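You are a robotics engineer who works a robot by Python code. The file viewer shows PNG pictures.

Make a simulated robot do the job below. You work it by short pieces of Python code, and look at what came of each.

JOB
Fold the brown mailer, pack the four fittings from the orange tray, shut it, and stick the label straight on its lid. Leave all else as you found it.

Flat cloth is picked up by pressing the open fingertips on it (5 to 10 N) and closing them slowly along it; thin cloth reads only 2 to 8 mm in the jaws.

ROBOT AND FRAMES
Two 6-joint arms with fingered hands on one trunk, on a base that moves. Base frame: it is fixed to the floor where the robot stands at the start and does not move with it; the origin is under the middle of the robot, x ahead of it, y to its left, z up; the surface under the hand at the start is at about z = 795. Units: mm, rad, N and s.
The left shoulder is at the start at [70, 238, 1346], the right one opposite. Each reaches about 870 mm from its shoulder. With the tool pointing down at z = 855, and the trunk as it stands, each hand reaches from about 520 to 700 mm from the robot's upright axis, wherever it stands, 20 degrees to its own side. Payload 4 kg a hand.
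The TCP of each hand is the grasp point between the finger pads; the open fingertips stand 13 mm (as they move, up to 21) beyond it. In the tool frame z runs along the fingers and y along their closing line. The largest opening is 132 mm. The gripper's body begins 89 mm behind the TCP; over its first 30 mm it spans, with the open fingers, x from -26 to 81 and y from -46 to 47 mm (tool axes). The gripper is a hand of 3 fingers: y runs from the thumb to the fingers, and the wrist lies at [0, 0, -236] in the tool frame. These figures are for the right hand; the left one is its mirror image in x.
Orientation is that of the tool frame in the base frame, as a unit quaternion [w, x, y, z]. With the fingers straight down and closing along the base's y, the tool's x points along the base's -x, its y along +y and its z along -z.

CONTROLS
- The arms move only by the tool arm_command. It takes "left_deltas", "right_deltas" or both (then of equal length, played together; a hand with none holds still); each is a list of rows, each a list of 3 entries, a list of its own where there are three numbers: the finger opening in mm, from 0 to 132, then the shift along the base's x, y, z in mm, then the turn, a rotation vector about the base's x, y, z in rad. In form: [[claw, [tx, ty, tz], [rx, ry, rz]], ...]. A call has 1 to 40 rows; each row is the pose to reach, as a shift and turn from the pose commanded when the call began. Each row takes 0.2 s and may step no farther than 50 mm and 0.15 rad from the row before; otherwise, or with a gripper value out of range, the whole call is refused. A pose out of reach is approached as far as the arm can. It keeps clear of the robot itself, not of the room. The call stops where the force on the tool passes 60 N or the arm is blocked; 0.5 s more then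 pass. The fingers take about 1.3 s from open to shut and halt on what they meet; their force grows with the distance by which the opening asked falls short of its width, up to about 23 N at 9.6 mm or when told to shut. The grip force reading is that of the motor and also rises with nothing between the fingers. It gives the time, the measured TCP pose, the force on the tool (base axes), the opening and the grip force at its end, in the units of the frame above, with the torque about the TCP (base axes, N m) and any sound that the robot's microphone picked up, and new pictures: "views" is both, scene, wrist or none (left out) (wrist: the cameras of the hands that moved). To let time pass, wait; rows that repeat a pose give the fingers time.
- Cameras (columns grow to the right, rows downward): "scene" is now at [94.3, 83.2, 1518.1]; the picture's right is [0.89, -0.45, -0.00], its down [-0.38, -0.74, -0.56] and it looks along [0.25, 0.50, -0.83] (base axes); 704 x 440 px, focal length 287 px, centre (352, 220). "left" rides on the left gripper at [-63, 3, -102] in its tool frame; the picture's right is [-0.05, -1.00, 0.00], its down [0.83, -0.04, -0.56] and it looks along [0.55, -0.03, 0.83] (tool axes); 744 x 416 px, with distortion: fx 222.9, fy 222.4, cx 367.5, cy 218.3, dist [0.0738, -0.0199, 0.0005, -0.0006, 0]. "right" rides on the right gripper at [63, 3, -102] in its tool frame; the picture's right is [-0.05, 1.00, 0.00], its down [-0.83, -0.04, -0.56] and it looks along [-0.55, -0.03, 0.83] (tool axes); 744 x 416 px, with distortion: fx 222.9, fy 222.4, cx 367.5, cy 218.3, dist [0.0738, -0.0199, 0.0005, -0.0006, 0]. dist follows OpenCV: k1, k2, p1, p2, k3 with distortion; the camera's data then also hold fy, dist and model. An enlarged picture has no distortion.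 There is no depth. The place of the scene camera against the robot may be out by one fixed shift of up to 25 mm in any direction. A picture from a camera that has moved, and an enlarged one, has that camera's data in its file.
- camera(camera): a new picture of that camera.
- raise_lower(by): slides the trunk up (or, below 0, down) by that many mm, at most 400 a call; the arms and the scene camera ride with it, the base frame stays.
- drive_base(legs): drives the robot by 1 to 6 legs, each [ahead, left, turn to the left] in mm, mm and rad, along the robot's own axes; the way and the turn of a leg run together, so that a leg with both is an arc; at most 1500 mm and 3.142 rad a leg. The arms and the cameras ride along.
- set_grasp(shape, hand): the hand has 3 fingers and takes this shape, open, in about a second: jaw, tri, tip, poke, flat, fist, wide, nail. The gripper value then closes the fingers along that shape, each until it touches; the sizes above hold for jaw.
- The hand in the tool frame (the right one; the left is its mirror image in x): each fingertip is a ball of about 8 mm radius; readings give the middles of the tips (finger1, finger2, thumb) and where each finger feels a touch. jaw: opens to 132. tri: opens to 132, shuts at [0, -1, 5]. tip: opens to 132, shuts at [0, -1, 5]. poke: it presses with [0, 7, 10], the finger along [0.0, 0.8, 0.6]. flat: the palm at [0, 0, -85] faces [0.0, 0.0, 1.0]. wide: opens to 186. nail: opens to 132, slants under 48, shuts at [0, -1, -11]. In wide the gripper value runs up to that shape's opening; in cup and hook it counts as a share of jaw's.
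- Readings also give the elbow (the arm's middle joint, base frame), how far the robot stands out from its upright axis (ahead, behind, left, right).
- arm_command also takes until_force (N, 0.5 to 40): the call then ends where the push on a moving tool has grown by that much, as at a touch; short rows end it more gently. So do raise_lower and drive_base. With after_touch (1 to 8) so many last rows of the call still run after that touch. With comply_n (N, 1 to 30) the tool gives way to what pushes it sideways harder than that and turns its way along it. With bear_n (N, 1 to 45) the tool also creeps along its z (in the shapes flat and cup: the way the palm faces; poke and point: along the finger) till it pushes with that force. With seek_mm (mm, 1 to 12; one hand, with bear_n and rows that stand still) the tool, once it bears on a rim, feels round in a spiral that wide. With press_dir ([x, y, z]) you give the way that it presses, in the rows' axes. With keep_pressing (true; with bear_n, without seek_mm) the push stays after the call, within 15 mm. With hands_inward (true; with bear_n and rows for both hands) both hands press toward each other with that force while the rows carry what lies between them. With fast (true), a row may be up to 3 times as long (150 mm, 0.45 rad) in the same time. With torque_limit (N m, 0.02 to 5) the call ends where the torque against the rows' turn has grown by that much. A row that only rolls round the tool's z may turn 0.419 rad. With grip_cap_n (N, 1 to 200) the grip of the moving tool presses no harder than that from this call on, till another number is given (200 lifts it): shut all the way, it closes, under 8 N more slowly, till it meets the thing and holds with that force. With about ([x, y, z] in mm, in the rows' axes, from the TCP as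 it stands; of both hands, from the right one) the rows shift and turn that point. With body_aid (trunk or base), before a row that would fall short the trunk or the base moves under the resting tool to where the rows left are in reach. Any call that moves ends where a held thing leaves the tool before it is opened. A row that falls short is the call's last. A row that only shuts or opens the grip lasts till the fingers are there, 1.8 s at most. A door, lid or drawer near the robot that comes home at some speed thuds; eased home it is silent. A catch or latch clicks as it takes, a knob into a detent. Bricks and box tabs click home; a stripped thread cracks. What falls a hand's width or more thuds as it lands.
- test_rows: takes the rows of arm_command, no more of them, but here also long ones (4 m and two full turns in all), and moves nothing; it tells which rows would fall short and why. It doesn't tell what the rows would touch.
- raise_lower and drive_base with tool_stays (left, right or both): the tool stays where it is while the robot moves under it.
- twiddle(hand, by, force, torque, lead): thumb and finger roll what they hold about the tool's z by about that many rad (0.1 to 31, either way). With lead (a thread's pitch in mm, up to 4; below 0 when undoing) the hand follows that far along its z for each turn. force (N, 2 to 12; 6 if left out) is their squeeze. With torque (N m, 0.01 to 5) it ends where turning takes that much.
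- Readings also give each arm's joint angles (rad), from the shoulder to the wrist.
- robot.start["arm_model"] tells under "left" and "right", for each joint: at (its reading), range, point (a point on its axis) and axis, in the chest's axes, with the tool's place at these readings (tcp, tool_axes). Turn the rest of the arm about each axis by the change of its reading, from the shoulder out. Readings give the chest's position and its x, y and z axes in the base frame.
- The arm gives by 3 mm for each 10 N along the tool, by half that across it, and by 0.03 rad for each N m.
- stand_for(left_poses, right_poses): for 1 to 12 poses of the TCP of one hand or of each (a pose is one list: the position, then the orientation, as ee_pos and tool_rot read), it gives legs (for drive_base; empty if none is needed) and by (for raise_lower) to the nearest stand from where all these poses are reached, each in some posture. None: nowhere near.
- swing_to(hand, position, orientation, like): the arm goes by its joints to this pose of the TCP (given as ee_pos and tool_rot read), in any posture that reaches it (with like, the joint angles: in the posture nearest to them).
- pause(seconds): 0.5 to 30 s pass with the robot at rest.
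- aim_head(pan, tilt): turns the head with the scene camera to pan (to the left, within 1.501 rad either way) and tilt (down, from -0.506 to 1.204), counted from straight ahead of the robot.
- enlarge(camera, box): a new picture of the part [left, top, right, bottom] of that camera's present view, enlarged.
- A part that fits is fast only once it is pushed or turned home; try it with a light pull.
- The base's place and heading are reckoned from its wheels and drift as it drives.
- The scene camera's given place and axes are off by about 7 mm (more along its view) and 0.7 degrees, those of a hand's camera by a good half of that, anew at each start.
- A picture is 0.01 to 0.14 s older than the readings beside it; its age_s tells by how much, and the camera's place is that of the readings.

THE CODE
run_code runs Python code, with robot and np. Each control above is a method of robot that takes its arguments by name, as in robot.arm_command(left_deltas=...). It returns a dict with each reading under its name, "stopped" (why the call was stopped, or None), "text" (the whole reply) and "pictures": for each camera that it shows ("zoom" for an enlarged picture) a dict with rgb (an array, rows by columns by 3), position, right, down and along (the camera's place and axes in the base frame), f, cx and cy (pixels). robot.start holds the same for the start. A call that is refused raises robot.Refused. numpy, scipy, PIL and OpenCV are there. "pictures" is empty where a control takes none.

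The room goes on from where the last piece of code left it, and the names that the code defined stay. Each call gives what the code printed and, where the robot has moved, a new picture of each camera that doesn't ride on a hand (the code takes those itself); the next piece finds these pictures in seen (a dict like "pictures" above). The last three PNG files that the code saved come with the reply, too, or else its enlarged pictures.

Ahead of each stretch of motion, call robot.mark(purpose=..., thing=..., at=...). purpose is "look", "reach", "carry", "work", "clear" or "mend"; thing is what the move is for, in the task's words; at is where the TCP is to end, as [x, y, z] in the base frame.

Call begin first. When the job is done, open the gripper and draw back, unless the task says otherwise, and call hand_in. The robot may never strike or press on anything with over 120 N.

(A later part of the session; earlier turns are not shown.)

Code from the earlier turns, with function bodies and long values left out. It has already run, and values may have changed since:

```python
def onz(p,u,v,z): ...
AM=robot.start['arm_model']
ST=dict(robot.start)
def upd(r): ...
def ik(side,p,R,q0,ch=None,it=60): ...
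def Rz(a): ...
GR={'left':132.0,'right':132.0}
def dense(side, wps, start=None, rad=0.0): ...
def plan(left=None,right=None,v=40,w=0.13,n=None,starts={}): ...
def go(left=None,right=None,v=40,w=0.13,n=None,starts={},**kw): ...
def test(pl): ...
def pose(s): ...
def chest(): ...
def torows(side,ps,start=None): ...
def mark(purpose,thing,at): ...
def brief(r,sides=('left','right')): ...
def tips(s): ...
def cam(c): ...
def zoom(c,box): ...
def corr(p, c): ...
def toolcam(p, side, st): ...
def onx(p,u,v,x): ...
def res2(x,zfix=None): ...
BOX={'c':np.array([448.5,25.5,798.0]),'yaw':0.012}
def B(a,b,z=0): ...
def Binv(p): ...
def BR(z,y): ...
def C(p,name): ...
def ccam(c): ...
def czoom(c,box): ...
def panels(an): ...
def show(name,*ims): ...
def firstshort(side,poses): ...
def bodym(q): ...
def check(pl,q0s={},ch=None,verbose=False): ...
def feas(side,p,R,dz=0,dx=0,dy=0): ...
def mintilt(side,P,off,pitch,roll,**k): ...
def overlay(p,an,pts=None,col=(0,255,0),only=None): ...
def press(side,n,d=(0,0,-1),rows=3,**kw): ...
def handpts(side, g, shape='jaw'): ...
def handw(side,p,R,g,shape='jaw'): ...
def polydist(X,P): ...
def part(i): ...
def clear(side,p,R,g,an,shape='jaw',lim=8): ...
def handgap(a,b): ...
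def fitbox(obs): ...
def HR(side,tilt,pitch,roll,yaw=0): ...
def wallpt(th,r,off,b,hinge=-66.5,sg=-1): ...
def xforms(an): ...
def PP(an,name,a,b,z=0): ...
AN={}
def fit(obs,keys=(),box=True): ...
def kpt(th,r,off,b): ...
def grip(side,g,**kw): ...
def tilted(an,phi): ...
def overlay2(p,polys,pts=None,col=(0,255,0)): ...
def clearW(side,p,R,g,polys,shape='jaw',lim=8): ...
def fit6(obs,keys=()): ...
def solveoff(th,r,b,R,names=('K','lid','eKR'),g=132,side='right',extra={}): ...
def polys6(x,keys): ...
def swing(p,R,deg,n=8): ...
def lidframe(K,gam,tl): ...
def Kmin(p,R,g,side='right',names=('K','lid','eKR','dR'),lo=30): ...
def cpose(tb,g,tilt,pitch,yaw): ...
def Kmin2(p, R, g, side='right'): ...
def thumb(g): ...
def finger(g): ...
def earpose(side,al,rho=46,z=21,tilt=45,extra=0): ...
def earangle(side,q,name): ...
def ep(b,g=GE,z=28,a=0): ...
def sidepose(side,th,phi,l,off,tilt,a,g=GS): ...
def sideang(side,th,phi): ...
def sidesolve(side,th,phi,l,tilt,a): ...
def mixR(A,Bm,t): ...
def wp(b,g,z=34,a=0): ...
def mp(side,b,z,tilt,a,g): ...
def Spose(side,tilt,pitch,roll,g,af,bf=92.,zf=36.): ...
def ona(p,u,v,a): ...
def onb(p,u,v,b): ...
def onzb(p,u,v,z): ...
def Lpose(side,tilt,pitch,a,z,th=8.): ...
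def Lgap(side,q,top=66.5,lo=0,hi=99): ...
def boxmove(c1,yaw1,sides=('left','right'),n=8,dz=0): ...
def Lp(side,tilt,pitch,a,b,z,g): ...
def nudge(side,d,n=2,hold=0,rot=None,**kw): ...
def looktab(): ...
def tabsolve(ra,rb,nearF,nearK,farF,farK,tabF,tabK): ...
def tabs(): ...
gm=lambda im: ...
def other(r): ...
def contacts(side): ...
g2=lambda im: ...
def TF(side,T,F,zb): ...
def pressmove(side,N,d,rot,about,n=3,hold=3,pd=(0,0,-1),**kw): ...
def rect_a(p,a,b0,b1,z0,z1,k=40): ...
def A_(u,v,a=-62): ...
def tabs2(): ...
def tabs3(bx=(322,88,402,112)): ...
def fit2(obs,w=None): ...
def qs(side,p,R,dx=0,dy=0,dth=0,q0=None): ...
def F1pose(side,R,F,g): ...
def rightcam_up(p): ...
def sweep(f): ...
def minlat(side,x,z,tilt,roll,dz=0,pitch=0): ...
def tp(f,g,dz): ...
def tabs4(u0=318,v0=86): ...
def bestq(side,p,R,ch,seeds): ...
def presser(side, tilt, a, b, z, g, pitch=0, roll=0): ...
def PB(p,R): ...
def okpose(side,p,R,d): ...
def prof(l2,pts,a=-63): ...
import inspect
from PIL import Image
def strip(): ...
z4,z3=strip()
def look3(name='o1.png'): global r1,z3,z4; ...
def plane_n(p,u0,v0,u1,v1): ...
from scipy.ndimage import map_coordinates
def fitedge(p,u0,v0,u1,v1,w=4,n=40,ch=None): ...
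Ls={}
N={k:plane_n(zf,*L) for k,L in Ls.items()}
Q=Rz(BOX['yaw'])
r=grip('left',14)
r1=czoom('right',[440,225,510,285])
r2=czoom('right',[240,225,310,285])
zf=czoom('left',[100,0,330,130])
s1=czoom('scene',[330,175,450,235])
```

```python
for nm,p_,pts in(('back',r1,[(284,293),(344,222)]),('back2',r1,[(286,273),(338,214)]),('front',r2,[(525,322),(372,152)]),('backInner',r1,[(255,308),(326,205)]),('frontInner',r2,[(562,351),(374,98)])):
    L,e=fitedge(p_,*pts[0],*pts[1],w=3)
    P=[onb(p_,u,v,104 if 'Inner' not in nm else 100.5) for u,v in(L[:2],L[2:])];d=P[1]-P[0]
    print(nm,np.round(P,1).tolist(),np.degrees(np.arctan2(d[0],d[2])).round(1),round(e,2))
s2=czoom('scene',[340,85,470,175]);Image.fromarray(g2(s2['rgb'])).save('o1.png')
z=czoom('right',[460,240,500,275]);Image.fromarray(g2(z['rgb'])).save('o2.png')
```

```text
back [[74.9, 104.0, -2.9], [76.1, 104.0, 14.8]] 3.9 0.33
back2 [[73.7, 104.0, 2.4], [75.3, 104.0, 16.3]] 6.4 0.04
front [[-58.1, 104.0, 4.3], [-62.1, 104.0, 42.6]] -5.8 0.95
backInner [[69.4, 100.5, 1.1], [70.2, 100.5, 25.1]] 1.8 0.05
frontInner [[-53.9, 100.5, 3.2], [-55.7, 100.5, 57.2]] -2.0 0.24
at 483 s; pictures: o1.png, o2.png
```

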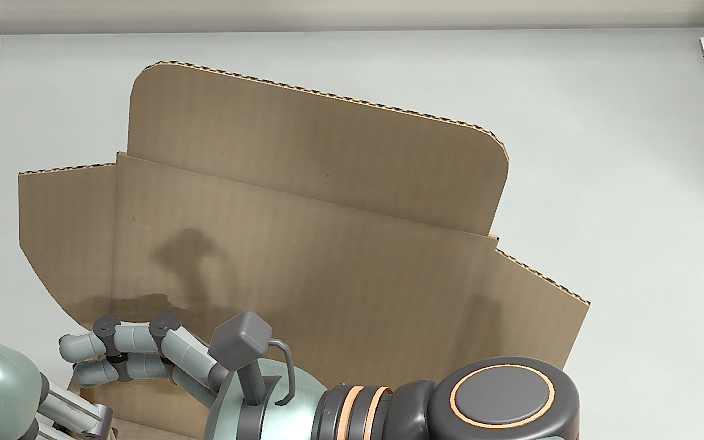

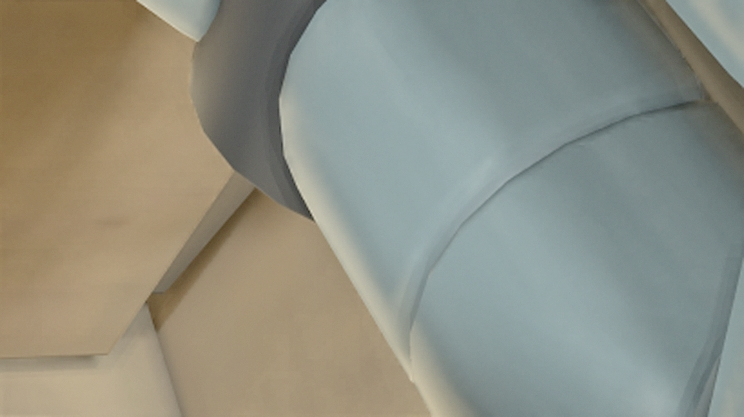

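```python
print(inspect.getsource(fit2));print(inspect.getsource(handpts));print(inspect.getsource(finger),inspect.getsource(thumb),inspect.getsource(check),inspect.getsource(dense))
z3=czoom('right',[295,255,365,295])
W_=lambda p,u,v,z:onz(p,u,v,z)
print('slot corner',W_(z3,250,224,797).round(1))
for nm,p_,u,v in(('front base corner',r2,528,323),('back base corner',r1,277,280),('front base crease',r2,518,412),('back base crease',r1,316,414)):
    print(nm,Binv(W_(p_,u,v,797)).round(1))
for nm,u,v in(('FL base',40,222),('FR base',475,339)): print(nm,Binv(W_(s1,u,v,796)).round(1))
for nm,u,v in(('R front slot',481,267),): print(nm,Binv(W_(s1,u,v,797)).round(1))
```

```text
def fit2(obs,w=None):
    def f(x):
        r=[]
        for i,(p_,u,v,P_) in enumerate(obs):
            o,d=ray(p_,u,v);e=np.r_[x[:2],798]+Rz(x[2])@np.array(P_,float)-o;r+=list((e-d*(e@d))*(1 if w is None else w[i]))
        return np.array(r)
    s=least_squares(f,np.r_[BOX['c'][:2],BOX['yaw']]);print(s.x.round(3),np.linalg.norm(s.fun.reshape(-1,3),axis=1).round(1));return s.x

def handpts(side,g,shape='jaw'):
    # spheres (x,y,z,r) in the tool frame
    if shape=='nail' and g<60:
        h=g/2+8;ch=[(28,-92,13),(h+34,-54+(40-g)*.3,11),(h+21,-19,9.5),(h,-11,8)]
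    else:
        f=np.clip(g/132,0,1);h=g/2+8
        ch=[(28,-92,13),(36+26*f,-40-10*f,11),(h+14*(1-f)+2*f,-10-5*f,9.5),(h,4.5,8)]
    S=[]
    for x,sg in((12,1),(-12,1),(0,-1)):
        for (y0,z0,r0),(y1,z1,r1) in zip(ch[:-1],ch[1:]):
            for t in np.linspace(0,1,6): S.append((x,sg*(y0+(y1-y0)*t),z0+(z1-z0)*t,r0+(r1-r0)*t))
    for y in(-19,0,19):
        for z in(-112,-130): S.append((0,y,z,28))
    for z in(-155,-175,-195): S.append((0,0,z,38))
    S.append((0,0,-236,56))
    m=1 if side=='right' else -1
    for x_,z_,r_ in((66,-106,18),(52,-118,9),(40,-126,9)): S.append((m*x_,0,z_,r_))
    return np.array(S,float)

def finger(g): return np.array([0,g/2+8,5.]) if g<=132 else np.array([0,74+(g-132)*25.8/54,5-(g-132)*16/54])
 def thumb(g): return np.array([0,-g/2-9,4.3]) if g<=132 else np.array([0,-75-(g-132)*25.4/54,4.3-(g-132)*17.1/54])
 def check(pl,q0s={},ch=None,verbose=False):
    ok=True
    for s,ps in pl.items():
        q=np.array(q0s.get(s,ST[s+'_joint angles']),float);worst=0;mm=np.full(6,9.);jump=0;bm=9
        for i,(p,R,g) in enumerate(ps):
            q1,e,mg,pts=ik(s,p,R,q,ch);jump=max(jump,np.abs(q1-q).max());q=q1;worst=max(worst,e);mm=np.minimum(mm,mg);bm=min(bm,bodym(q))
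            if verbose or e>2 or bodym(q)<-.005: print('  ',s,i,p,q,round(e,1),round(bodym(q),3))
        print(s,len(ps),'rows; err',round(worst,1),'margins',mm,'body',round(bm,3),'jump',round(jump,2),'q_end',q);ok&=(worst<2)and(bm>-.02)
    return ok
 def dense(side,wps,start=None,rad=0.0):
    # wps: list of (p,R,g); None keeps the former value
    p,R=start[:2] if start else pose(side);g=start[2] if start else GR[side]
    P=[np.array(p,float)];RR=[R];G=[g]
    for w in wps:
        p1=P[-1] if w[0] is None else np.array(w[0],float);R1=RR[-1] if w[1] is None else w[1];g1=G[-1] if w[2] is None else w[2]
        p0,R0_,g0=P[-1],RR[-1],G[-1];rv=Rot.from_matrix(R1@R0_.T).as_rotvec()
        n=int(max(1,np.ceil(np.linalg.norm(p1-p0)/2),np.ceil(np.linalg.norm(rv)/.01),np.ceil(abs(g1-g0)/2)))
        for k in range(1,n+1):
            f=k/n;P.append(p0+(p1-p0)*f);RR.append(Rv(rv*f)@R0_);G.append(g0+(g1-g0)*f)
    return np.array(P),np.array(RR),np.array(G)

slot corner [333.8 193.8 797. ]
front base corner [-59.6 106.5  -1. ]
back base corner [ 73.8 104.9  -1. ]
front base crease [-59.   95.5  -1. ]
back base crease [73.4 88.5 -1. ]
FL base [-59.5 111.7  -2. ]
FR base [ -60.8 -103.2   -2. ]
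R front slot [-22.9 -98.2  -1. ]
at 483 s; pictures: 1134_zoom.png
```

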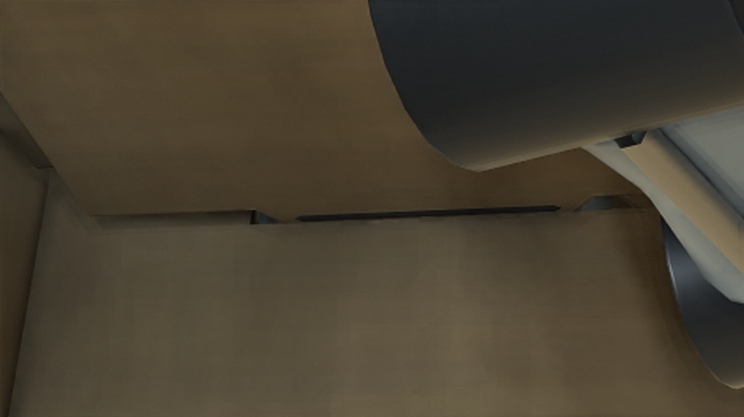

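```python
BOX['c']=BOX['c']+Q@np.array([7.2,2.3,0]);print(BOX)
AN.update(F=84,K=84,oL=86,sL=79,iL=105)
cp,cR=chest()
pl_,Rl=pose('left');pr_,Rr=pose('right');print(Binv(pl_),Binv(pr_))
def Hp(side,tilt,a,b,z,g,pitch=0):
    s=1 if side=='left' else -1
    R=HR(side,tilt,pitch,0);m=(finger(g)+thumb(g))/2
    return (B(a,s*b,z)-R@m,R,g)
way=[(pl_+Q@[-4,-1,12],Rl,34),Lp('left',22,19,-6,107,60,44),Lp('left',25,17,-10,116,88,50)]
R1=HR('left',42,10,55);way+=[(B(-14,165,105),R1,90),(B(-8,195,85),HR('left',58,3,15),150),Hp('left',65,0,165,62,168),Hp('left',66,0,125,45,168),Hp('left',66,0,92,38,166)]
pl=plan(left=way,v=35,w=0.12);check(pl)
for p,R,g in pl['left']:
    print(Binv(p).round(0),round(g),handgap((p,R,g),(pr_,Rr,GR['right'])),clear('left',p,R,g,AN,lim=7))
```

```text
{'c': array([352.97,  84.94, 798.  ]), 'yaw': -0.291}
[ 14.06 108.44  19.  ] [-7.23 98.78 83.  ]
   left 11 [391.85 256.34 896.11] [ 0.93  0.08  0.    0.33  0.83 -1.56 -1.28] 11.9 0.415
   left 12 [393.81 260.02 893.38] [ 0.93  0.09  0.    0.33  0.85 -1.59 -1.19] 23.3 0.423
   left 13 [395.76 263.7  890.66] [ 0.92  0.1   0.    0.33  0.88 -1.62 -1.1 ] 34.6 0.43
   left 14 [397.72 267.37 887.93] [ 0.91  0.11  0.    0.33  0.91 -1.65 -1.01] 45.8 0.437
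   left 15 [399.67 271.05 885.21] [ 0.9   0.12  0.    0.33  0.94 -1.68 -0.92] 56.8 0.443
   left 16 [401.11 271.65 881.32] [ 0.89  0.12  0.    0.33  0.96 -1.71 -0.82] 67.5 0.444
   left 17 [400.33 258.98 872.45] [ 0.87  0.11  0.    0.33  0.98 -1.72 -0.72] 78.1 0.424
   left 18 [399.56 246.32 863.58] [ 0.85  0.09  0.    0.33  1.01 -1.72 -0.63] 88.2 0.404
   left 19 [396.43 228.75 853.51] [ 0.83  0.08  0.    0.33  1.02 -1.71 -0.55] 93.6 0.378
   left 20 [387.59 199.25 840.52] [ 0.8   0.04  0.    0.33  1.03 -1.66 -0.54] 90.0 0.335
   left 21 [378.22 167.92 833.65] [ 0.79 -0.    0.    0.33  1.01 -1.6  -0.52] 82.1 0.291
left 22 rows; err 93.6 margins [1.63 0.23 0.28 1.84 0.29 1.1 ] body 0.032 jump 0.28 q_end [ 0.79 -0.    0.    0.33  1.01 -1.6  -0.52]
[  9. 107.  32.] 34 13.5 {}
[ -6. 108.  62.] 43 10.3 {}
[-11. 118.  92.] 50 19.1 {}
[-12. 125.  94.] 56 24.0 {}
[-12. 132.  96.] 63 26.8 {}
[-13. 140.  98.] 69 25.8 {}
[-13. 147. 100.] 75 26.3 {}
[-13. 154. 102.] 81 28.7 {}
[-14. 162. 104.] 87 33.1 {}
[-14. 167. 104.] 94 35.3 {}
[-13. 171. 101.] 103 35.6 {}
[-12. 175.  98.] 111 37.6 {}
[-11. 179.  95.] 119 39.6 {}
[-10. 184.  93.] 127 41.9 {}
[ -9. 188.  90.] 135 46.5 {}
[ -9. 192.  87.] 143 53.3 {}
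[ -7. 193.  83.] 151 58.8 {}
[ -5. 180.  74.] 157 53.9 {}
[ -2. 168.  66.] 164 54.0 {}
[  0. 150.  56.] 168 46.7 {}
[  0. 119.  43.] 168 38.3 {}
[ 0. 87. 36.] 166 17.9 {'F': (0.7, 'thmid'), 'K': (-2.4, 'f2mid'), 'lid': (3.6, 'f2mid'), 'eFL': (0.7, 'thmid'), 'eKL': (-2.4, 'f2mid'), 'dL': (-4.5, 'f2mid'), 'oL': (-3.1, 'f2mid'), 'sL': (-0.7, 'f2mid'), 'iL': (3.7, 'f2mid')}
at 483 s; pictures: none, as the robot has not moved
```

```python
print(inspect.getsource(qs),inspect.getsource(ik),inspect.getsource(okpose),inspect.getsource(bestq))
Lposes=[(pl_,Rl,14),way[2],way[3],way[4],Hp('left',62,0,150,62,168),Hp('left',62,0,94,40,166)]
def trystance(dx,dy,dz,items):
    out=[]
    for s,poses in items:
        q=np.array(ST[s+'_joint angles'],float);w=0;bm=9;m4=9
        for p,R,g in poses:
            for k in range(2): q,e,mg,_=ik(s,p-np.array([dx,dy,dz]),R,q)
            w=max(w,e);bm=min(bm,bodym(q));m4=min(m4,mg.min())
        out+=[round(w,1),round(bm,3),round(m4,2)]
    return out
for d in [(0,0,-150),(0,0,-250),(0,0,-300),(60,20,-100),(60,20,-200),(120,40,0),(120,40,-100),(100,60,-100),(140,60,0)]:
    print(d,trystance(*d,[('left',Lposes),('right',[(pr_,Rr,78)])]))
```

```text
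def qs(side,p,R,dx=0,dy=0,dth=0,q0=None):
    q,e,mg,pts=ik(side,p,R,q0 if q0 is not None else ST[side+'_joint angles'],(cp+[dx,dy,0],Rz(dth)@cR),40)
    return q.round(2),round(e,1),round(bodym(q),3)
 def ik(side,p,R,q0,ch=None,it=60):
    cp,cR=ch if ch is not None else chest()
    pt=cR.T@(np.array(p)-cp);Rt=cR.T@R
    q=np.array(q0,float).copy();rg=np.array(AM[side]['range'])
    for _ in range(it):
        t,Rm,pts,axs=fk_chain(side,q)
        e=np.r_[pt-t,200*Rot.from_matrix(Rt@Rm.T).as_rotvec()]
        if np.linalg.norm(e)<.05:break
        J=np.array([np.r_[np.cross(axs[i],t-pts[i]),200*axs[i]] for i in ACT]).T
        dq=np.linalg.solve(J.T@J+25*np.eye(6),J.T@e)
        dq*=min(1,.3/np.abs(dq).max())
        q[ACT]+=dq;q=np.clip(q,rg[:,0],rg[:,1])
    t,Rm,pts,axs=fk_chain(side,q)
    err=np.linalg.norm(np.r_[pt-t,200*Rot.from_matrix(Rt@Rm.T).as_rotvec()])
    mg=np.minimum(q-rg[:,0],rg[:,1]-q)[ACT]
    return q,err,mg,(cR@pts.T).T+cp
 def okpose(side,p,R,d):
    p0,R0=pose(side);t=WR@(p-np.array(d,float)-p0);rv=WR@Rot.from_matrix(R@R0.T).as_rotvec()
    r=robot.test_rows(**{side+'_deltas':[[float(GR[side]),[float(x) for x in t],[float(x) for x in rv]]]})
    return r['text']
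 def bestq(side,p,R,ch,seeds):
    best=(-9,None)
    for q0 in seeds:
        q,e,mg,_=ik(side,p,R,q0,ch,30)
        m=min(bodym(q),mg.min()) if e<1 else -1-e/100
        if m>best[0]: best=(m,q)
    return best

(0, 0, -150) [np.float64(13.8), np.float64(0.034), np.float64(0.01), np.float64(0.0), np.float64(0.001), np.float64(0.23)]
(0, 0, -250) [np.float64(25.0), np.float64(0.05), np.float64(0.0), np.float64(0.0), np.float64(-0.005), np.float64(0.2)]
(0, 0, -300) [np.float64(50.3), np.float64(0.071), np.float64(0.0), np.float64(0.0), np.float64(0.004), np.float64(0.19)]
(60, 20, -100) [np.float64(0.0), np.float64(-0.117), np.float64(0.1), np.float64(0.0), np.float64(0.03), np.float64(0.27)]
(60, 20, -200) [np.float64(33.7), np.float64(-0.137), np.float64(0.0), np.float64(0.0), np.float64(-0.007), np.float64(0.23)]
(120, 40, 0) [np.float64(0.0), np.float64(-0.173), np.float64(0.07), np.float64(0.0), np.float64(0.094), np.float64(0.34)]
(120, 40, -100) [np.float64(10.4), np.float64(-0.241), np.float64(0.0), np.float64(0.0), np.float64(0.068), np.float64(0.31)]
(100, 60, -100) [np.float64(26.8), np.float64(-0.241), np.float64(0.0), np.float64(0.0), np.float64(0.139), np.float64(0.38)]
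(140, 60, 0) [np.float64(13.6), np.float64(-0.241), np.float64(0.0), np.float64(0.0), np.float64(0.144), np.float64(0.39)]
at 483 s; pictures: none, as the robot has not moved
```

```python
def trystance(dx,dy,dz,items):
    out=[]
    for s,poses in items:
        q=np.array(ST[s+'_joint angles'],float);w=0;bm=9;m4=9
        for p,R,g in poses:
            for k in range(2): q,e,mg,_=ik(s,p-np.array([dx,dy,dz]),R,q)
            w=max(w,e);bm=min(bm,bodym(q));m4=min(m4,mg.min())
        out+=[round(float(w),1),round(float(bm),3),round(float(m4),2),q.round(2).tolist() if s=='left' else '']
    return out
print(np.array(AM['left']['range']).round(2).tolist())
for tilt in(55,62):
  Lposes=[(pl_,Rl,14),way[2],way[3],Hp('left',tilt,0,135,58,168),Hp('left',tilt,0,94,40,166)]
  for d in [(0,0,-120),(0,0,-180),(25,0,-100),(25,0,-150),(40,0,-60),(40,0,-120),(60,-10,-60)]:
    print(tilt,d,trystance(*d,[('left',Lposes),('right',[(pr_,Rr,78)])]))
```

```text
[[-1.15, 2.97], [-0.4, 2.57], [0.0, 0.0], [0.03, 2.51], [-2.86, 2.86], [-2.01, 2.01], [-3.0, 3.0]]
55 (0, 0, -120) [7.6, 0.036, 0.0, [1.03, -0.03, 0.0, 0.26, 0.9, -1.61, -0.38], 0.0, 0.009, 0.24, '']
55 (0, 0, -180) [0.0, 0.035, 0.05, [0.91, -0.03, 0.0, 0.68, 0.93, -1.79, -0.14], 0.0, -0.004, 0.22, '']
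55 (25, 0, -100) [0.0, -0.005, 0.14, [0.83, -0.03, 0.0, 0.57, 0.9, -1.68, -0.29], 0.0, -0.004, 0.24, '']
55 (25, 0, -150) [0.0, -0.011, 0.06, [0.77, -0.03, 0.0, 0.83, 0.93, -1.8, -0.13], 0.0, -0.024, 0.22, '']
55 (40, 0, -60) [0.0, -0.021, 0.2, [0.81, -0.03, 0.0, 0.46, 0.9, -1.6, -0.39], 0.0, 0.004, 0.25, '']
55 (40, 0, -120) [0.0, -0.036, 0.09, [0.71, -0.03, 0.0, 0.84, 0.92, -1.77, -0.17], 0.0, -0.021, 0.22, '']
55 (60, -10, -60) [0.0, -0.025, 0.17, [0.66, -0.02, 0.0, 0.73, 0.91, -1.69, -0.3], 0.0, -0.03, 0.21, '']
62 (0, 0, -120) [21.5, 0.036, 0.0, [1.11, -0.01, 0.0, 0.03, 1.0, -1.59, -0.51], 0.0, 0.009, 0.24, '']
62 (0, 0, -180) [0.0, 0.035, 0.05, [0.96, -0.01, 0.0, 0.5, 1.04, -1.76, -0.23], 0.0, -0.004, 0.22, '']
62 (25, 0, -100) [10.4, -0.005, 0.0, [0.95, -0.01, 0.0, 0.26, 1.01, -1.63, -0.45], 0.0, -0.004, 0.24, '']
62 (25, 0, -150) [0.0, -0.011, 0.06, [0.81, -0.01, 0.0, 0.68, 1.05, -1.78, -0.2], 0.0, -0.024, 0.22, '']
62 (40, 0, -60) [12.5, -0.021, 0.01, [0.99, -0.01, 0.0, 0.05, 1.01, -1.54, -0.59], 0.0, 0.004, 0.25, '']
62 (40, 0, -120) [0.0, -0.036, 0.09, [0.75, -0.01, 0.0, 0.69, 1.04, -1.75, -0.25], 0.0, -0.021, 0.22, '']
62 (60, -10, -60) [0.0, -0.025, 0.17, [0.75, 0.01, 0.0, 0.49, 1.02, -1.66, -0.43], 0.0, -0.03, 0.21, '']
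at 483 s; pictures: none, as the robot has not moved
```

```python
for d in[(0,0,-180),(0,0,-165)]:
    print(d,okpose('right',pr_+Q@[0,3,0],Rr,d)[:200],'|',okpose('left',*Hp('left',58,0,94,40,166)[:2],d)[:200],'|',okpose('left',*Hp('left',58,0,135,58,166)[:2],d)[:200])
```

```text
(0, 0, -180) every row is in reach
right fingertips at the last pose, as now bent (base frame): [[383.0, 673.0, 1068.0], [383.0, 666.0, 1045.0], [288.0, 679.0, 1057.0]] | every row is in reach
left fingertips at the last pose, as now bent (base frame): [[357.0, 645.0, 1018.0], [358.0, 657.0, 997.0], [327.0, 654.0, 1008.0]] | every row is in reach
left fingertips at the last pose, as now bent (base frame): [[361.0, 685.0, 1036.0], [362.0, 698.0, 1015.0], [330.0, 695.0, 1026.0]]
(0, 0, -165) every row is in reach
right fingertips at the last pose, as now bent (base frame): [[383.0, 673.0, 1053.0], [383.0, 666.0, 1030.0], [288.0, 679.0, 1042.0]] | every row is in reach
left fingertips at the last pose, as now bent (base frame): [[357.0, 645.0, 1003.0], [358.0, 657.0, 982.0], [327.0, 654.0, 993.0]] | every row is in reach
left fingertips at the last pose, as now bent (base frame): [[361.0, 685.0, 1021.0], [362.0, 698.0, 1000.0], [330.0, 695.0, 1011.0]]
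at 483 s; pictures: scene
```

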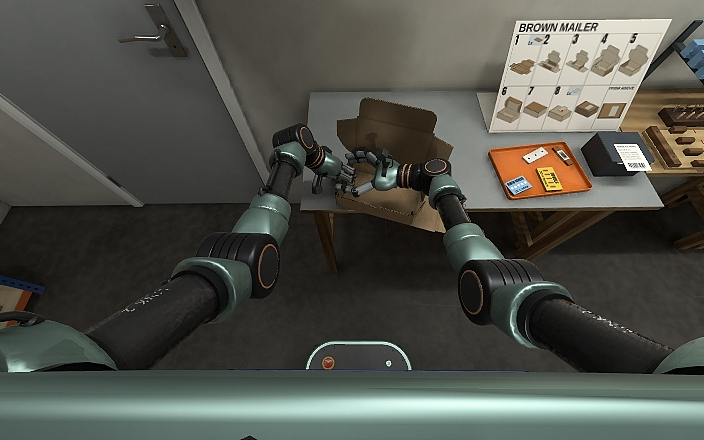

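```python
mark('work','left side wall',pose('left')[0])
r=grip('left',0,grip_cap_n=7);other(r)
mark('reach','fold of the left side wall',pose('right')[0]+Q@[0,3,8])
p,R=pose('right');r=go(right=[(p+Q@[0,0.5,6],R,78),(p+Q@[0,3,8],R,78)],n=2);other(r)
r=upd(robot.raise_lower(by=-175,tool_stays='both'));brief(r);other(r);cp,cR=chest();print(cp)
z=czoom('left',[265,260,375,340]);look3();show('o2.png',g2(z['rgb']))
print([Binv(t).round(1) for t in tips('right')])
```

```text
t 484.3 stopped: None
  left [398.4 185.5 814.3] F [ 0.  -0.9  0.1] M [ 0.07  0.03 -0.02] w 7.3 gf 7.3
  > left_mean force: [0.41, -0.48, 0.57]
  > left_touch: [[-12.1, 6.8, 2.8], [11.7, 7.9, 3.3], [0.1, -4.4, 5.5]]
  > right_mean force: [0.43, 0.1, 5.28]
  > right_touch: [-, [-16.1, 48.5, 11.1], -]
[]
right 2 rows; err 0.0 margins [1.6  0.27 0.8  1.62 0.89 2.82] body 0.062 jump 0.01 q_end [ 0.45 -0.13  0.    0.85  1.23 -1.12 -0.17]
t 485.1 stopped: None
  left [397.9 185.1 814. ] F [0.1 1.  1. ] M [0.07 0.   0.01] w 7.7 gf 7.3
  right [374.7 184.2 885.9] F [-0.1 -0.5 -0.3] M [ 0.02 -0.    0.02] w 78.6 gf 0.1
  > left_touch: [[-11.3, 7.6, 2.7], [11.7, 8.7, 2.1], [0.3, -3.3, 6.1]]
[]
t 488.3 stopped: None
  left [399.1 184.4 814.9] F [-0.9  0.1  0.3] M [ 0.05 -0.04  0.03] w 7.7 gf 7.3
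  right [376.7 183.6 886.1] F [-1.   0.4 -0.2] M [0.05 0.01 0.01] w 78.5 gf 0.1
  > left_touch: [[-10.6, 7.1, 2.6], [11.5, 7.5, 2.4], [0.5, -4.1, 6.2]]
[]
[-221.02  144.55 1171.7 ]
[array([ 41.3, 108.3,  98. ]), array([ 40.4, 101.9,  74.7]), array([-53.9, 106.9,  86.7])]
at 488 s; pictures: scene, o1.png, o2.png
```

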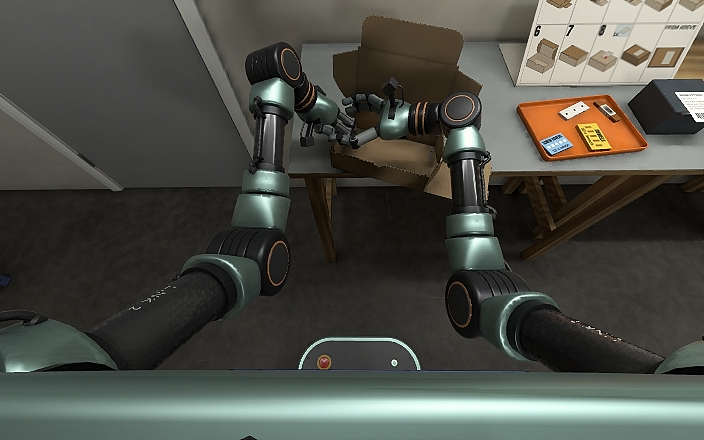

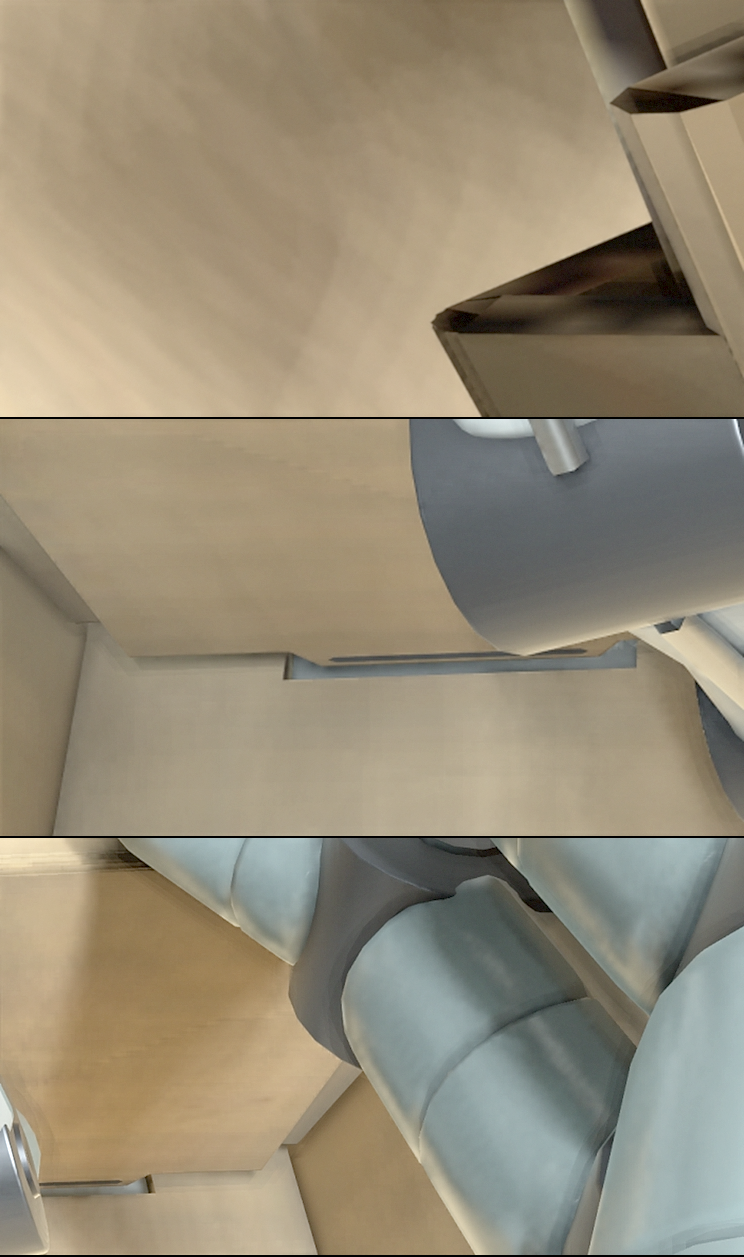

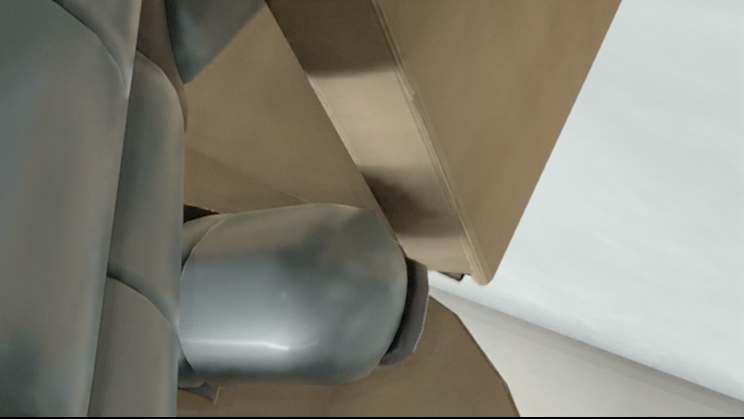

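```python
mark('work','fold of the left side wall',pose('right')[0]+Q@[0,2,-5])
r=nudge('right',[0,2,-1.5],n=1)
r=press('right',14,rows=6,keep_pressing=True);other(r);contacts('right')
z=czoom('left',[265,260,375,340]);look3();show('o2.png',g2(z['rgb']))
print([Binv(t).round(1) for t in tips('right')])
```

```text
right 1 rows; err 0.0 margins [1.57 0.22 1.06 1.87 0.64 2.62] body -0.003 jump 0.04 q_end [ 0.41 -0.18  0.    1.45  0.99 -1.37  0.38]
t 488.9 stopped: None
  left [398.6 184.7 815. ] F [-0.2  0.6  0.3] M [0.03 0.03 0.03] w 7.7 gf 7.4
  right [376.2 185.3 884.1] F [-0.1  0.  -0.8] M [0.   0.01 0.  ] w 78.5 gf 0.1
  > left_touch: [[-10.1, 7.2, 3.1], [11.9, 7.5, 2.1], [0.1, -3.5, 5.3]]
t 490.4 stopped: None
  left [398.2 184.6 814.8] F [ 1.4  0.  -0.7] M [ 0.04 -0.03  0.03] w 7.7 gf 7.1
  right [374.7 187.4 878.3] F [-0.1  1.8 13.6] M [-0.22 -0.63  0.01] w 78.0 gf 0.0
  > left_mean force: [1.34, 0.12, -0.04]
  > left_touch: [[-10.8, 7.6, 3.2], [11.6, 7.9, 2.1], [-0.1, -4.3, 6.1]]
  > right_mean force: [-0.6, 0.7, 9.68]
  > right_touch: [-, [-17.2, 46.8, 5.3], -]
[]
[None, [-17.2, 46.8, 5.3], None]
[ 38.7 103.3  63.8] n [ 0.19 -0.34 -0.92] 4.9
[array([ 38. , 111.2,  91.6]), array([ 37.8, 105. ,  68.3]), array([-56.8, 110.1,  77.5])]
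at 490 s; pictures: scene, o1.png, o2.png
```

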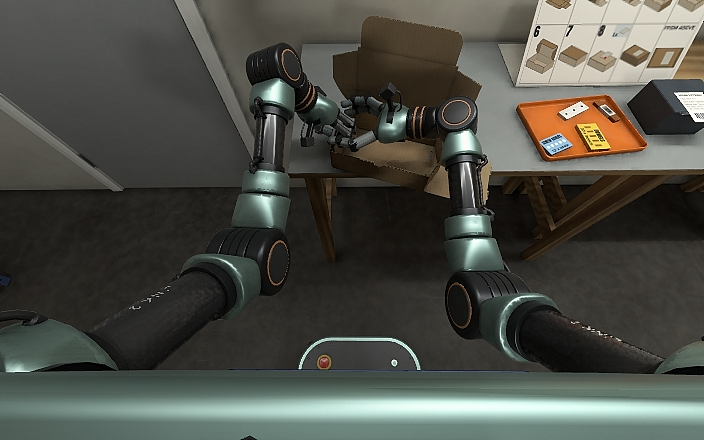

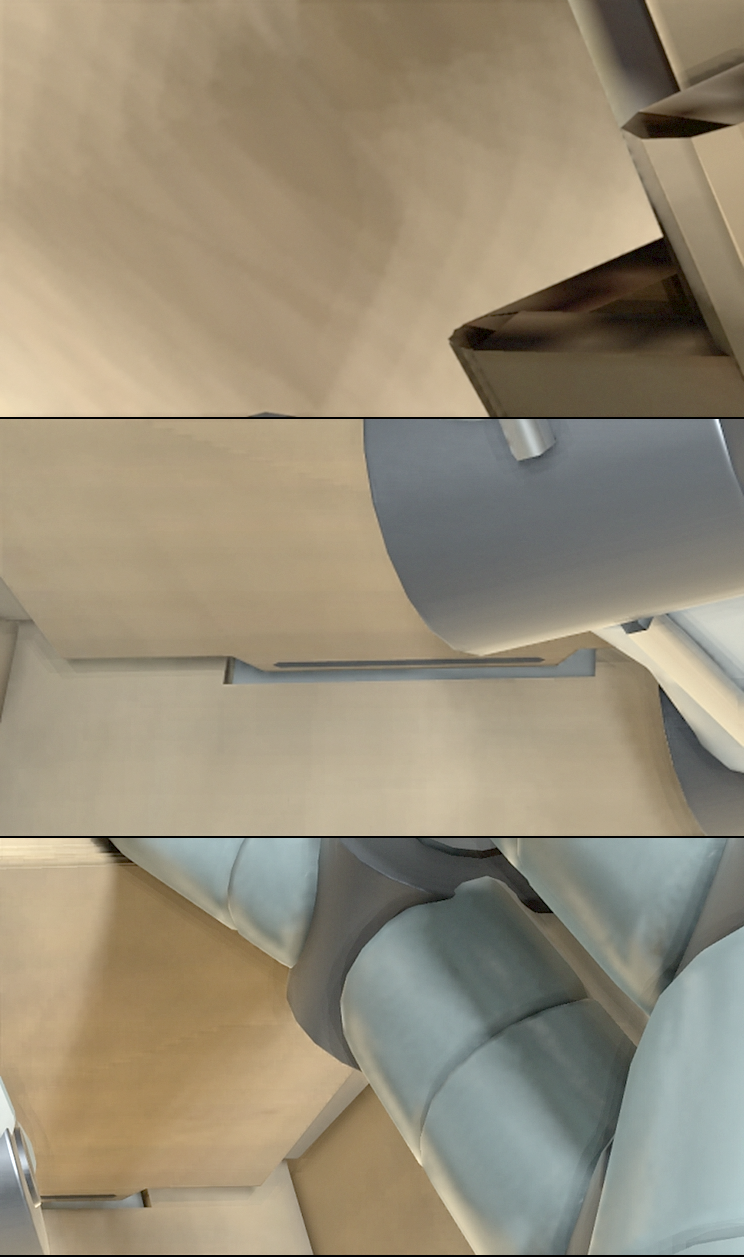

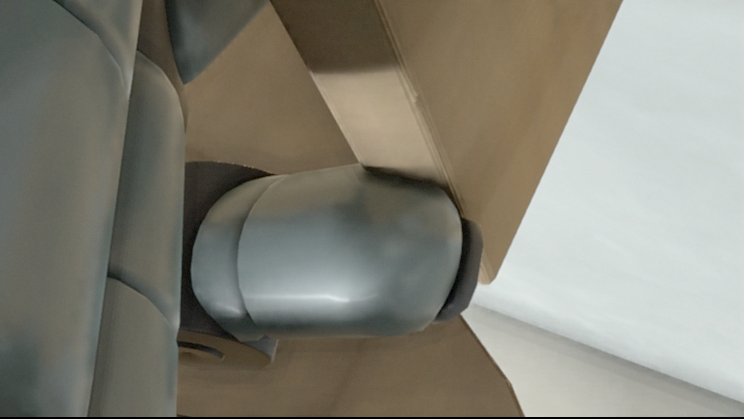

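```python
mark('clear','left side wall',pose('left')[0])
r=grip('left',22);other(r);contacts('left');look3()
```

```text
t 491.9 stopped: None
  left [397.4 184.9 816.1] F [-1.5 -0.6  2.2] M [0.04 0.03 0.02] w 22.3 gf 0.1
  > left_mean force: [0.42, -0.28, 0.28]
  > left_touch: [-, -, [-5.0, -20.7, 13.4]]
  > right_mean force: [-0.85, 0.79, 12.97]
  > right_touch: [-, [-17.0, 47.1, 4.0], -]
[]
[None, None, [-5.0, -20.7, 13.4]]
[ 15.5 122.4  -2.8] n [-0.08 -0.26 -0.96] 11.9
at 492 s; pictures: scene, o1.png
```

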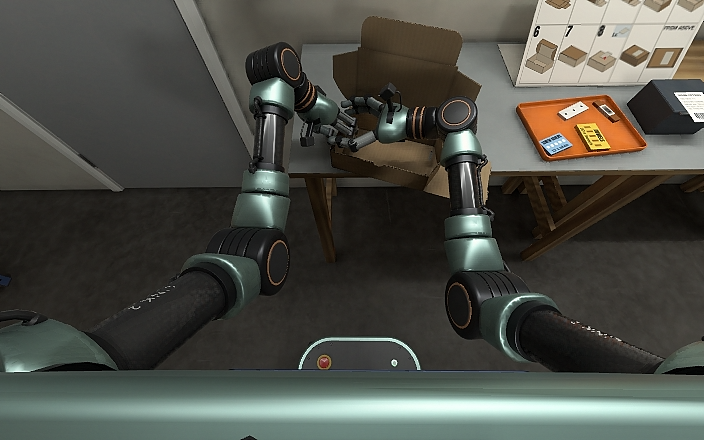

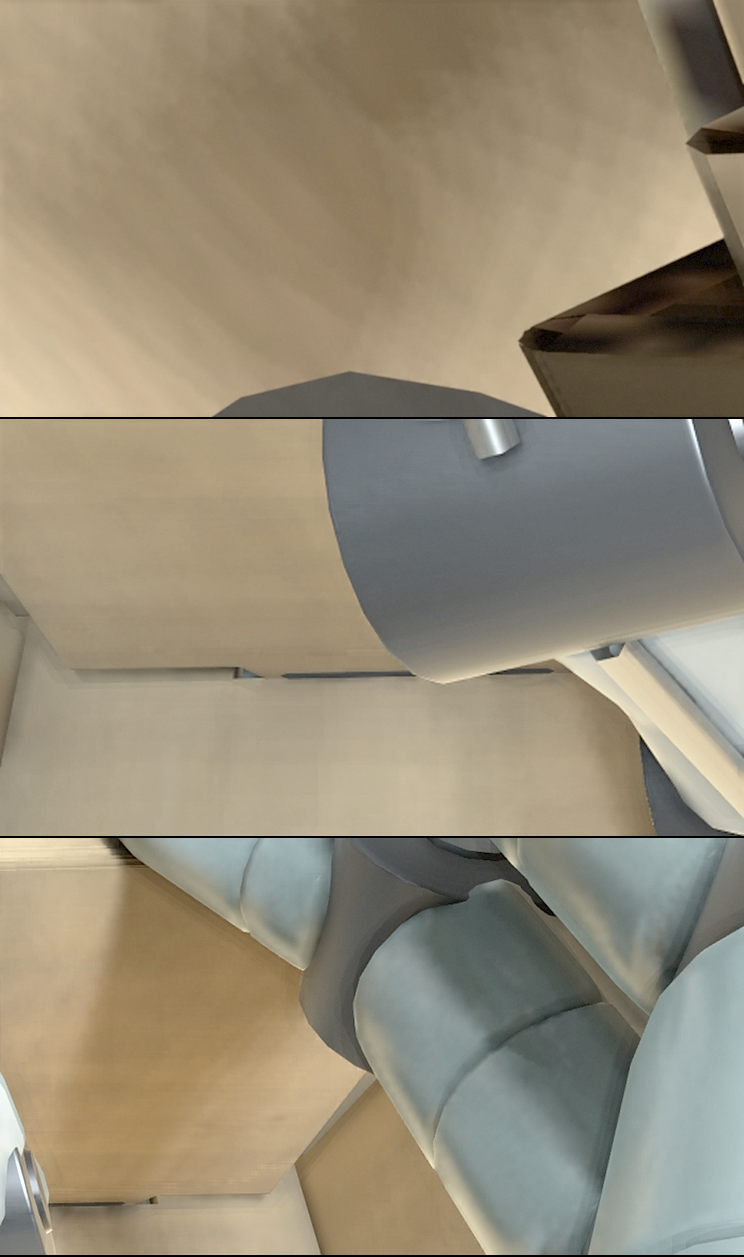

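```python
pl_,Rl=pose('left');pr_,Rr=pose('right')
way=[(pl_+Q@[-4,-1,12],Rl,34),Lp('left',22,19,-6,106,60,44),Lp('left',25,17,-11,116,88,50)]
way+=[(B(-14,150,100),HR('left',40,10,58),90),(B(-8,165,86),HR('left',52,3,20),145),Hp('left',58,0,140,60,168),Hp('left',58,0,124,52,168)]
pl=plan(left=way,v=35,w=0.125);ok=check(pl)
for p,R,g in pl['left']:
    print(Binv(p).round(0),round(g),handgap((p,R,g),(pr_,Rr,GR['right'])),clear('left',p,R,g,AN,lim=9))
```

```text
left 18 rows; err 0.0 margins [1.75 0.19 0.45 1.87 0.04 1.29] body 0.027 jump 0.12 q_end [ 1.01  0.03  0.    0.48  0.99 -1.79 -0.24]
[  3. 107.  44.] 38 13.6 {}
[ -9. 112.  76.] 47 12.9 {}
[-12. 120.  93.] 54 20.7 {}
[-13. 126.  94.] 61 26.6 {}
[-13. 132.  96.] 68 27.2 {}
[-13. 138.  97.] 76 25.5 {}
[-14. 144.  99.] 83 24.8 {}
[-14. 150. 100.] 90 25.4 {}
[-13. 152.  98.] 99 21.4 {}
[-12. 155.  95.] 108 18.8 {}
[-11. 157.  93.] 117 18.5 {}
[-10. 160.  91.] 125 21.1 {}
[ -9. 162.  89.] 134 22.6 {'dL': (6.5, 'f1tip')}
[ -8. 164.  87.] 143 26.2 {'dL': (2.3, 'f1tip')}
[ -6. 158.  79.] 150 25.1 {'dL': (-3.3, 'f2mid')}
[ -3. 149.  70.] 157 28.6 {'dL': (-5.8, 'f2tip')}
[ -1. 139.  61.] 165 37.1 {'dL': (5.6, 'f2tip')}
[  0. 119.  49.] 168 28.0 {'dL': (2.9, 'f2mid')}
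at 492 s; pictures: none, as the robot has not moved
```

```python
def handpts(side,g,shape='jaw'):
    if shape=='nail' and g<60:
        h=g/2+8;ch=[(28,-92,13),(h+34,-54+(40-g)*.3,11),(h+21,-19,9.5),(h,-11,8)]
    elif g>132:
        u=(g-132)/54;ch=[(28,-92,13),(62+7*u,-50-9*u,11),(76+16*u,-15-14*u,9.5),(74+25.8*u,4.5-16*u,8)]
    else:
        f=np.clip(g/132,0,1);h=g/2+8
        ch=[(28,-92,13),(36+26*f,-40-10*f,11),(h+14*(1-f)+2*f,-10-5*f,9.5),(h,4.5,8)]
    S=[]
    for x,sg in((12,1),(-12,1),(0,-1)):
        for (y0,z0,r0),(y1,z1,r1) in zip(ch[:-1],ch[1:]):
            for t in np.linspace(0,1,6): S.append((x,sg*(y0+(y1-y0)*t),z0+(z1-z0)*t,r0+(r1-r0)*t))
    for y in(-19,0,19):
        for z in(-112,-130): S.append((0,y,z,28))
    for z in(-155,-175,-195): S.append((0,0,z,38))
    S.append((0,0,-236,56))
    m=1 if side=='right' else -1
    for x_,z_,r_ in((66,-106,18),(52,-118,9),(40,-126,9)): S.append((m*x_,0,z_,r_))
    return np.array(S,float)
TL,PT=62,5
way=[(pl_+Q@[-4,-1,12],Rl,34),Lp('left',22,19,-6,106,60,44),Lp('left',25,17,-11,116,88,50)]
way+=[(B(-16,152,92),HR('left',40,12,58),84),(B(-14,162,62),HR('left',52,7,22),130),Hp('left',TL,-2,142,42,166,PT),Hp('left',TL,0,122,39,166,PT)]
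pl=plan(left=way,v=35,w=0.125);ok=check(pl)
for p,R,g in pl['left'][5:]+[Hp('left',TL,0,95,38,166,PT),Hp('left',TL,0,95,38,142,PT)]:
    print(Binv(p).round(0),round(g),handgap((p,R,g),(pr_,Rr,GR['right'])),clear('left',p,R,g,AN,lim=9))
p,R,g=Hp('left',TL,0,95,38,142,PT);print([Binv(p+R@v).round(1) for v in(finger(g)+[12,0,0],finger(g)-[12,0,0],thumb(g))])
test(pl)
```

```text
left 18 rows; err 0.0 margins [1.75 0.19 0.38 1.8  0.06 1.29] body 0.027 jump 0.18 q_end [ 1.    0.04  0.    0.42  1.06 -1.74 -0.37]
[-15. 140.  92.] 72 23.8 {}
[-15. 146.  92.] 78 22.0 {}
[-16. 152.  92.] 85 21.2 {}
[-16. 154.  86.] 93 15.2 {}
[-15. 156.  81.] 100 10.6 {}
[-15. 157.  76.] 108 9.1 {}
[-15. 159.  71.] 116 8.4 {}
[-14. 161.  66.] 124 6.4 {}
[-13. 160.  61.] 132 9.5 {}
[-10. 154.  54.] 142 15.8 {'dL': (6.5, 'f2tip')}
[ -6. 147.  48.] 152 27.0 {'dL': (0.3, 'f2tip')}
[ -3. 140.  42.] 162 37.8 {}
[  1. 117.  36.] 166 34.9 {'dL': (6.8, 'f2mid')}
[ 1. 90. 35.] 166 16.0 {'F': (5.3, 'thmid'), 'K': (0.5, 'f2mid'), 'lid': (3.3, 'f2tip'), 'eFL': (5.3, 'thmid'), 'eKL': (0.8, 'f2mid'), 'dL': (-8.7, 'f2mid'), 'oL': (0.7, 'f2mid'), 'sL': (4.0, 'f2mid'), 'iL': (6.6, 'f2mid')}
[ 0. 96. 39.] 142 15.8 {'F': (-1.9, 'thtip'), 'K': (-5.3, 'f2tip'), 'lid': (-4.6, 'f2tip'), 'eFL': (-1.9, 'thtip'), 'eKL': (-4.7, 'f2tip'), 'dL': (-10.2, 'f2mid'), 'oL': (-3.1, 'f2mid'), 'sL': (0.6, 'f2mid'), 'iL': (2.2, 'f2mid')}
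[array([ 79.9, 100.2,  34.1]), array([78. , 89. , 55.3]), array([-79. ,  95.4,  31.3])]
every row is in reach
left fingertips at the last pose, as now bent (base frame): [[363.0, 672.0, 843.0], [366.0, 684.0, 822.0], [327.0, 684.0, 830.0]]
at 492 s; pictures: scene
```

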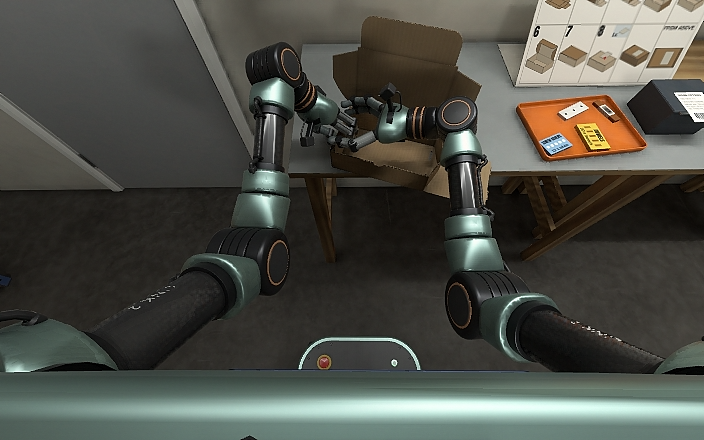

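```python
TL,PT=62,-5
way=[(pl_+Q@[-4,-1,12],Rl,34),Lp('left',22,19,-6,106,60,44),Lp('left',25,17,-11,116,88,50)]
way+=[(B(-16,158,92),HR('left',40,10,58),84),(B(-14,170,62),HR('left',50,1,22),130),Hp('left',TL-3,-3,146,44,166,PT),Hp('left',TL,0,122,39,166,PT)]
pl=plan(left=way,v=35,w=0.125);ok=check(pl)
for p,R,g in pl['left'][5:]+[Hp('left',TL,0,95,38,166,PT),Hp('left',TL,0,95,38,142,PT)]:
    print(Binv(p).round(0),round(g),handgap((p,R,g),(pr_,Rr,GR['right'])),clear('left',p,R,g,AN,lim=9))
p,R,g=Hp('left',TL,0,95,38,142,PT);print([Binv(p+R@v).round(1) for v in(finger(g)+[12,0,0],finger(g)-[12,0,0],thumb(g))])
print(robot.test_rows(left_deltas=torows('left',pl['left']))['text'][:200])
```

```text
left 17 [390.51 223.07 840.49] [ 1.07  0.06  0.    0.33  0.97 -1.81 -0.29] 11.0 0.437
   left 18 [386.65 196.89 834.27] [ 1.05  0.03  0.    0.33  1.02 -1.79 -0.25] 14.3 0.399
left 19 rows; err 14.3 margins [1.75 0.19 0.17 1.84 0.05 1.29] body 0.027 jump 0.28 q_end [ 1.05  0.03  0.    0.33  1.02 -1.79 -0.25]
[-15. 143.  92.] 71 23.1 {}
[-15. 150.  92.] 78 21.7 {}
[-16. 158.  92.] 84 22.6 {}
[-16. 160.  87.] 91 17.6 {}
[-15. 162.  83.] 98 13.9 {}
[-15. 164.  78.] 106 13.3 {}
[-15. 166.  73.] 113 10.3 {}
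[-14. 168.  68.] 121 9.4 {}
[-14. 170.  63.] 128 14.7 {}
[-12. 165.  58.] 137 19.7 {}
[ -9. 157.  53.] 146 28.2 {'dL': (7.8, 'f2tip')}
[ -6. 150.  48.] 155 36.0 {}
[ -4. 143.  42.] 163 45.3 {}
[  0. 117.  36.] 166 30.7 {}
[ 0. 90. 35.] 166 12.6 {'F': (3.0, 'thmid'), 'K': (2.4, 'f2mid'), 'eFL': (3.0, 'thmid'), 'eKL': (2.4, 'f2mid'), 'dL': (1.9, 'f2mid'), 'oL': (3.1, 'thmid'), 'sL': (6.4, 'thmid')}
[ 1. 96. 39.] 142 11.0 {'F': (-4.3, 'thtip'), 'K': (-1.7, 'f2mid'), 'lid': (5.4, 'f2tip'), 'eFL': (-4.3, 'thtip'), 'eKL': (-1.7, 'f2mid'), 'dL': (0.9, 'f2mid'), 'oL': (-1.1, 'thmid'), 'sL': (3.6, 'thmid'), 'iL': (5.2, 'thtip')}
[array([ 78. , 100.2,  20.3]), array([79.8, 89. , 41.4]), array([-78.9,  95.4,  45.1])]
left hand would fall short: row 18, 19 (row 18: the arm is stretched; short by 8.0 mm and 0.105 rad; the last pose is in reach with the trunk moved by -50.0 mm; with body_aid the robot looks for a pla
at 492 s; pictures: scene
```

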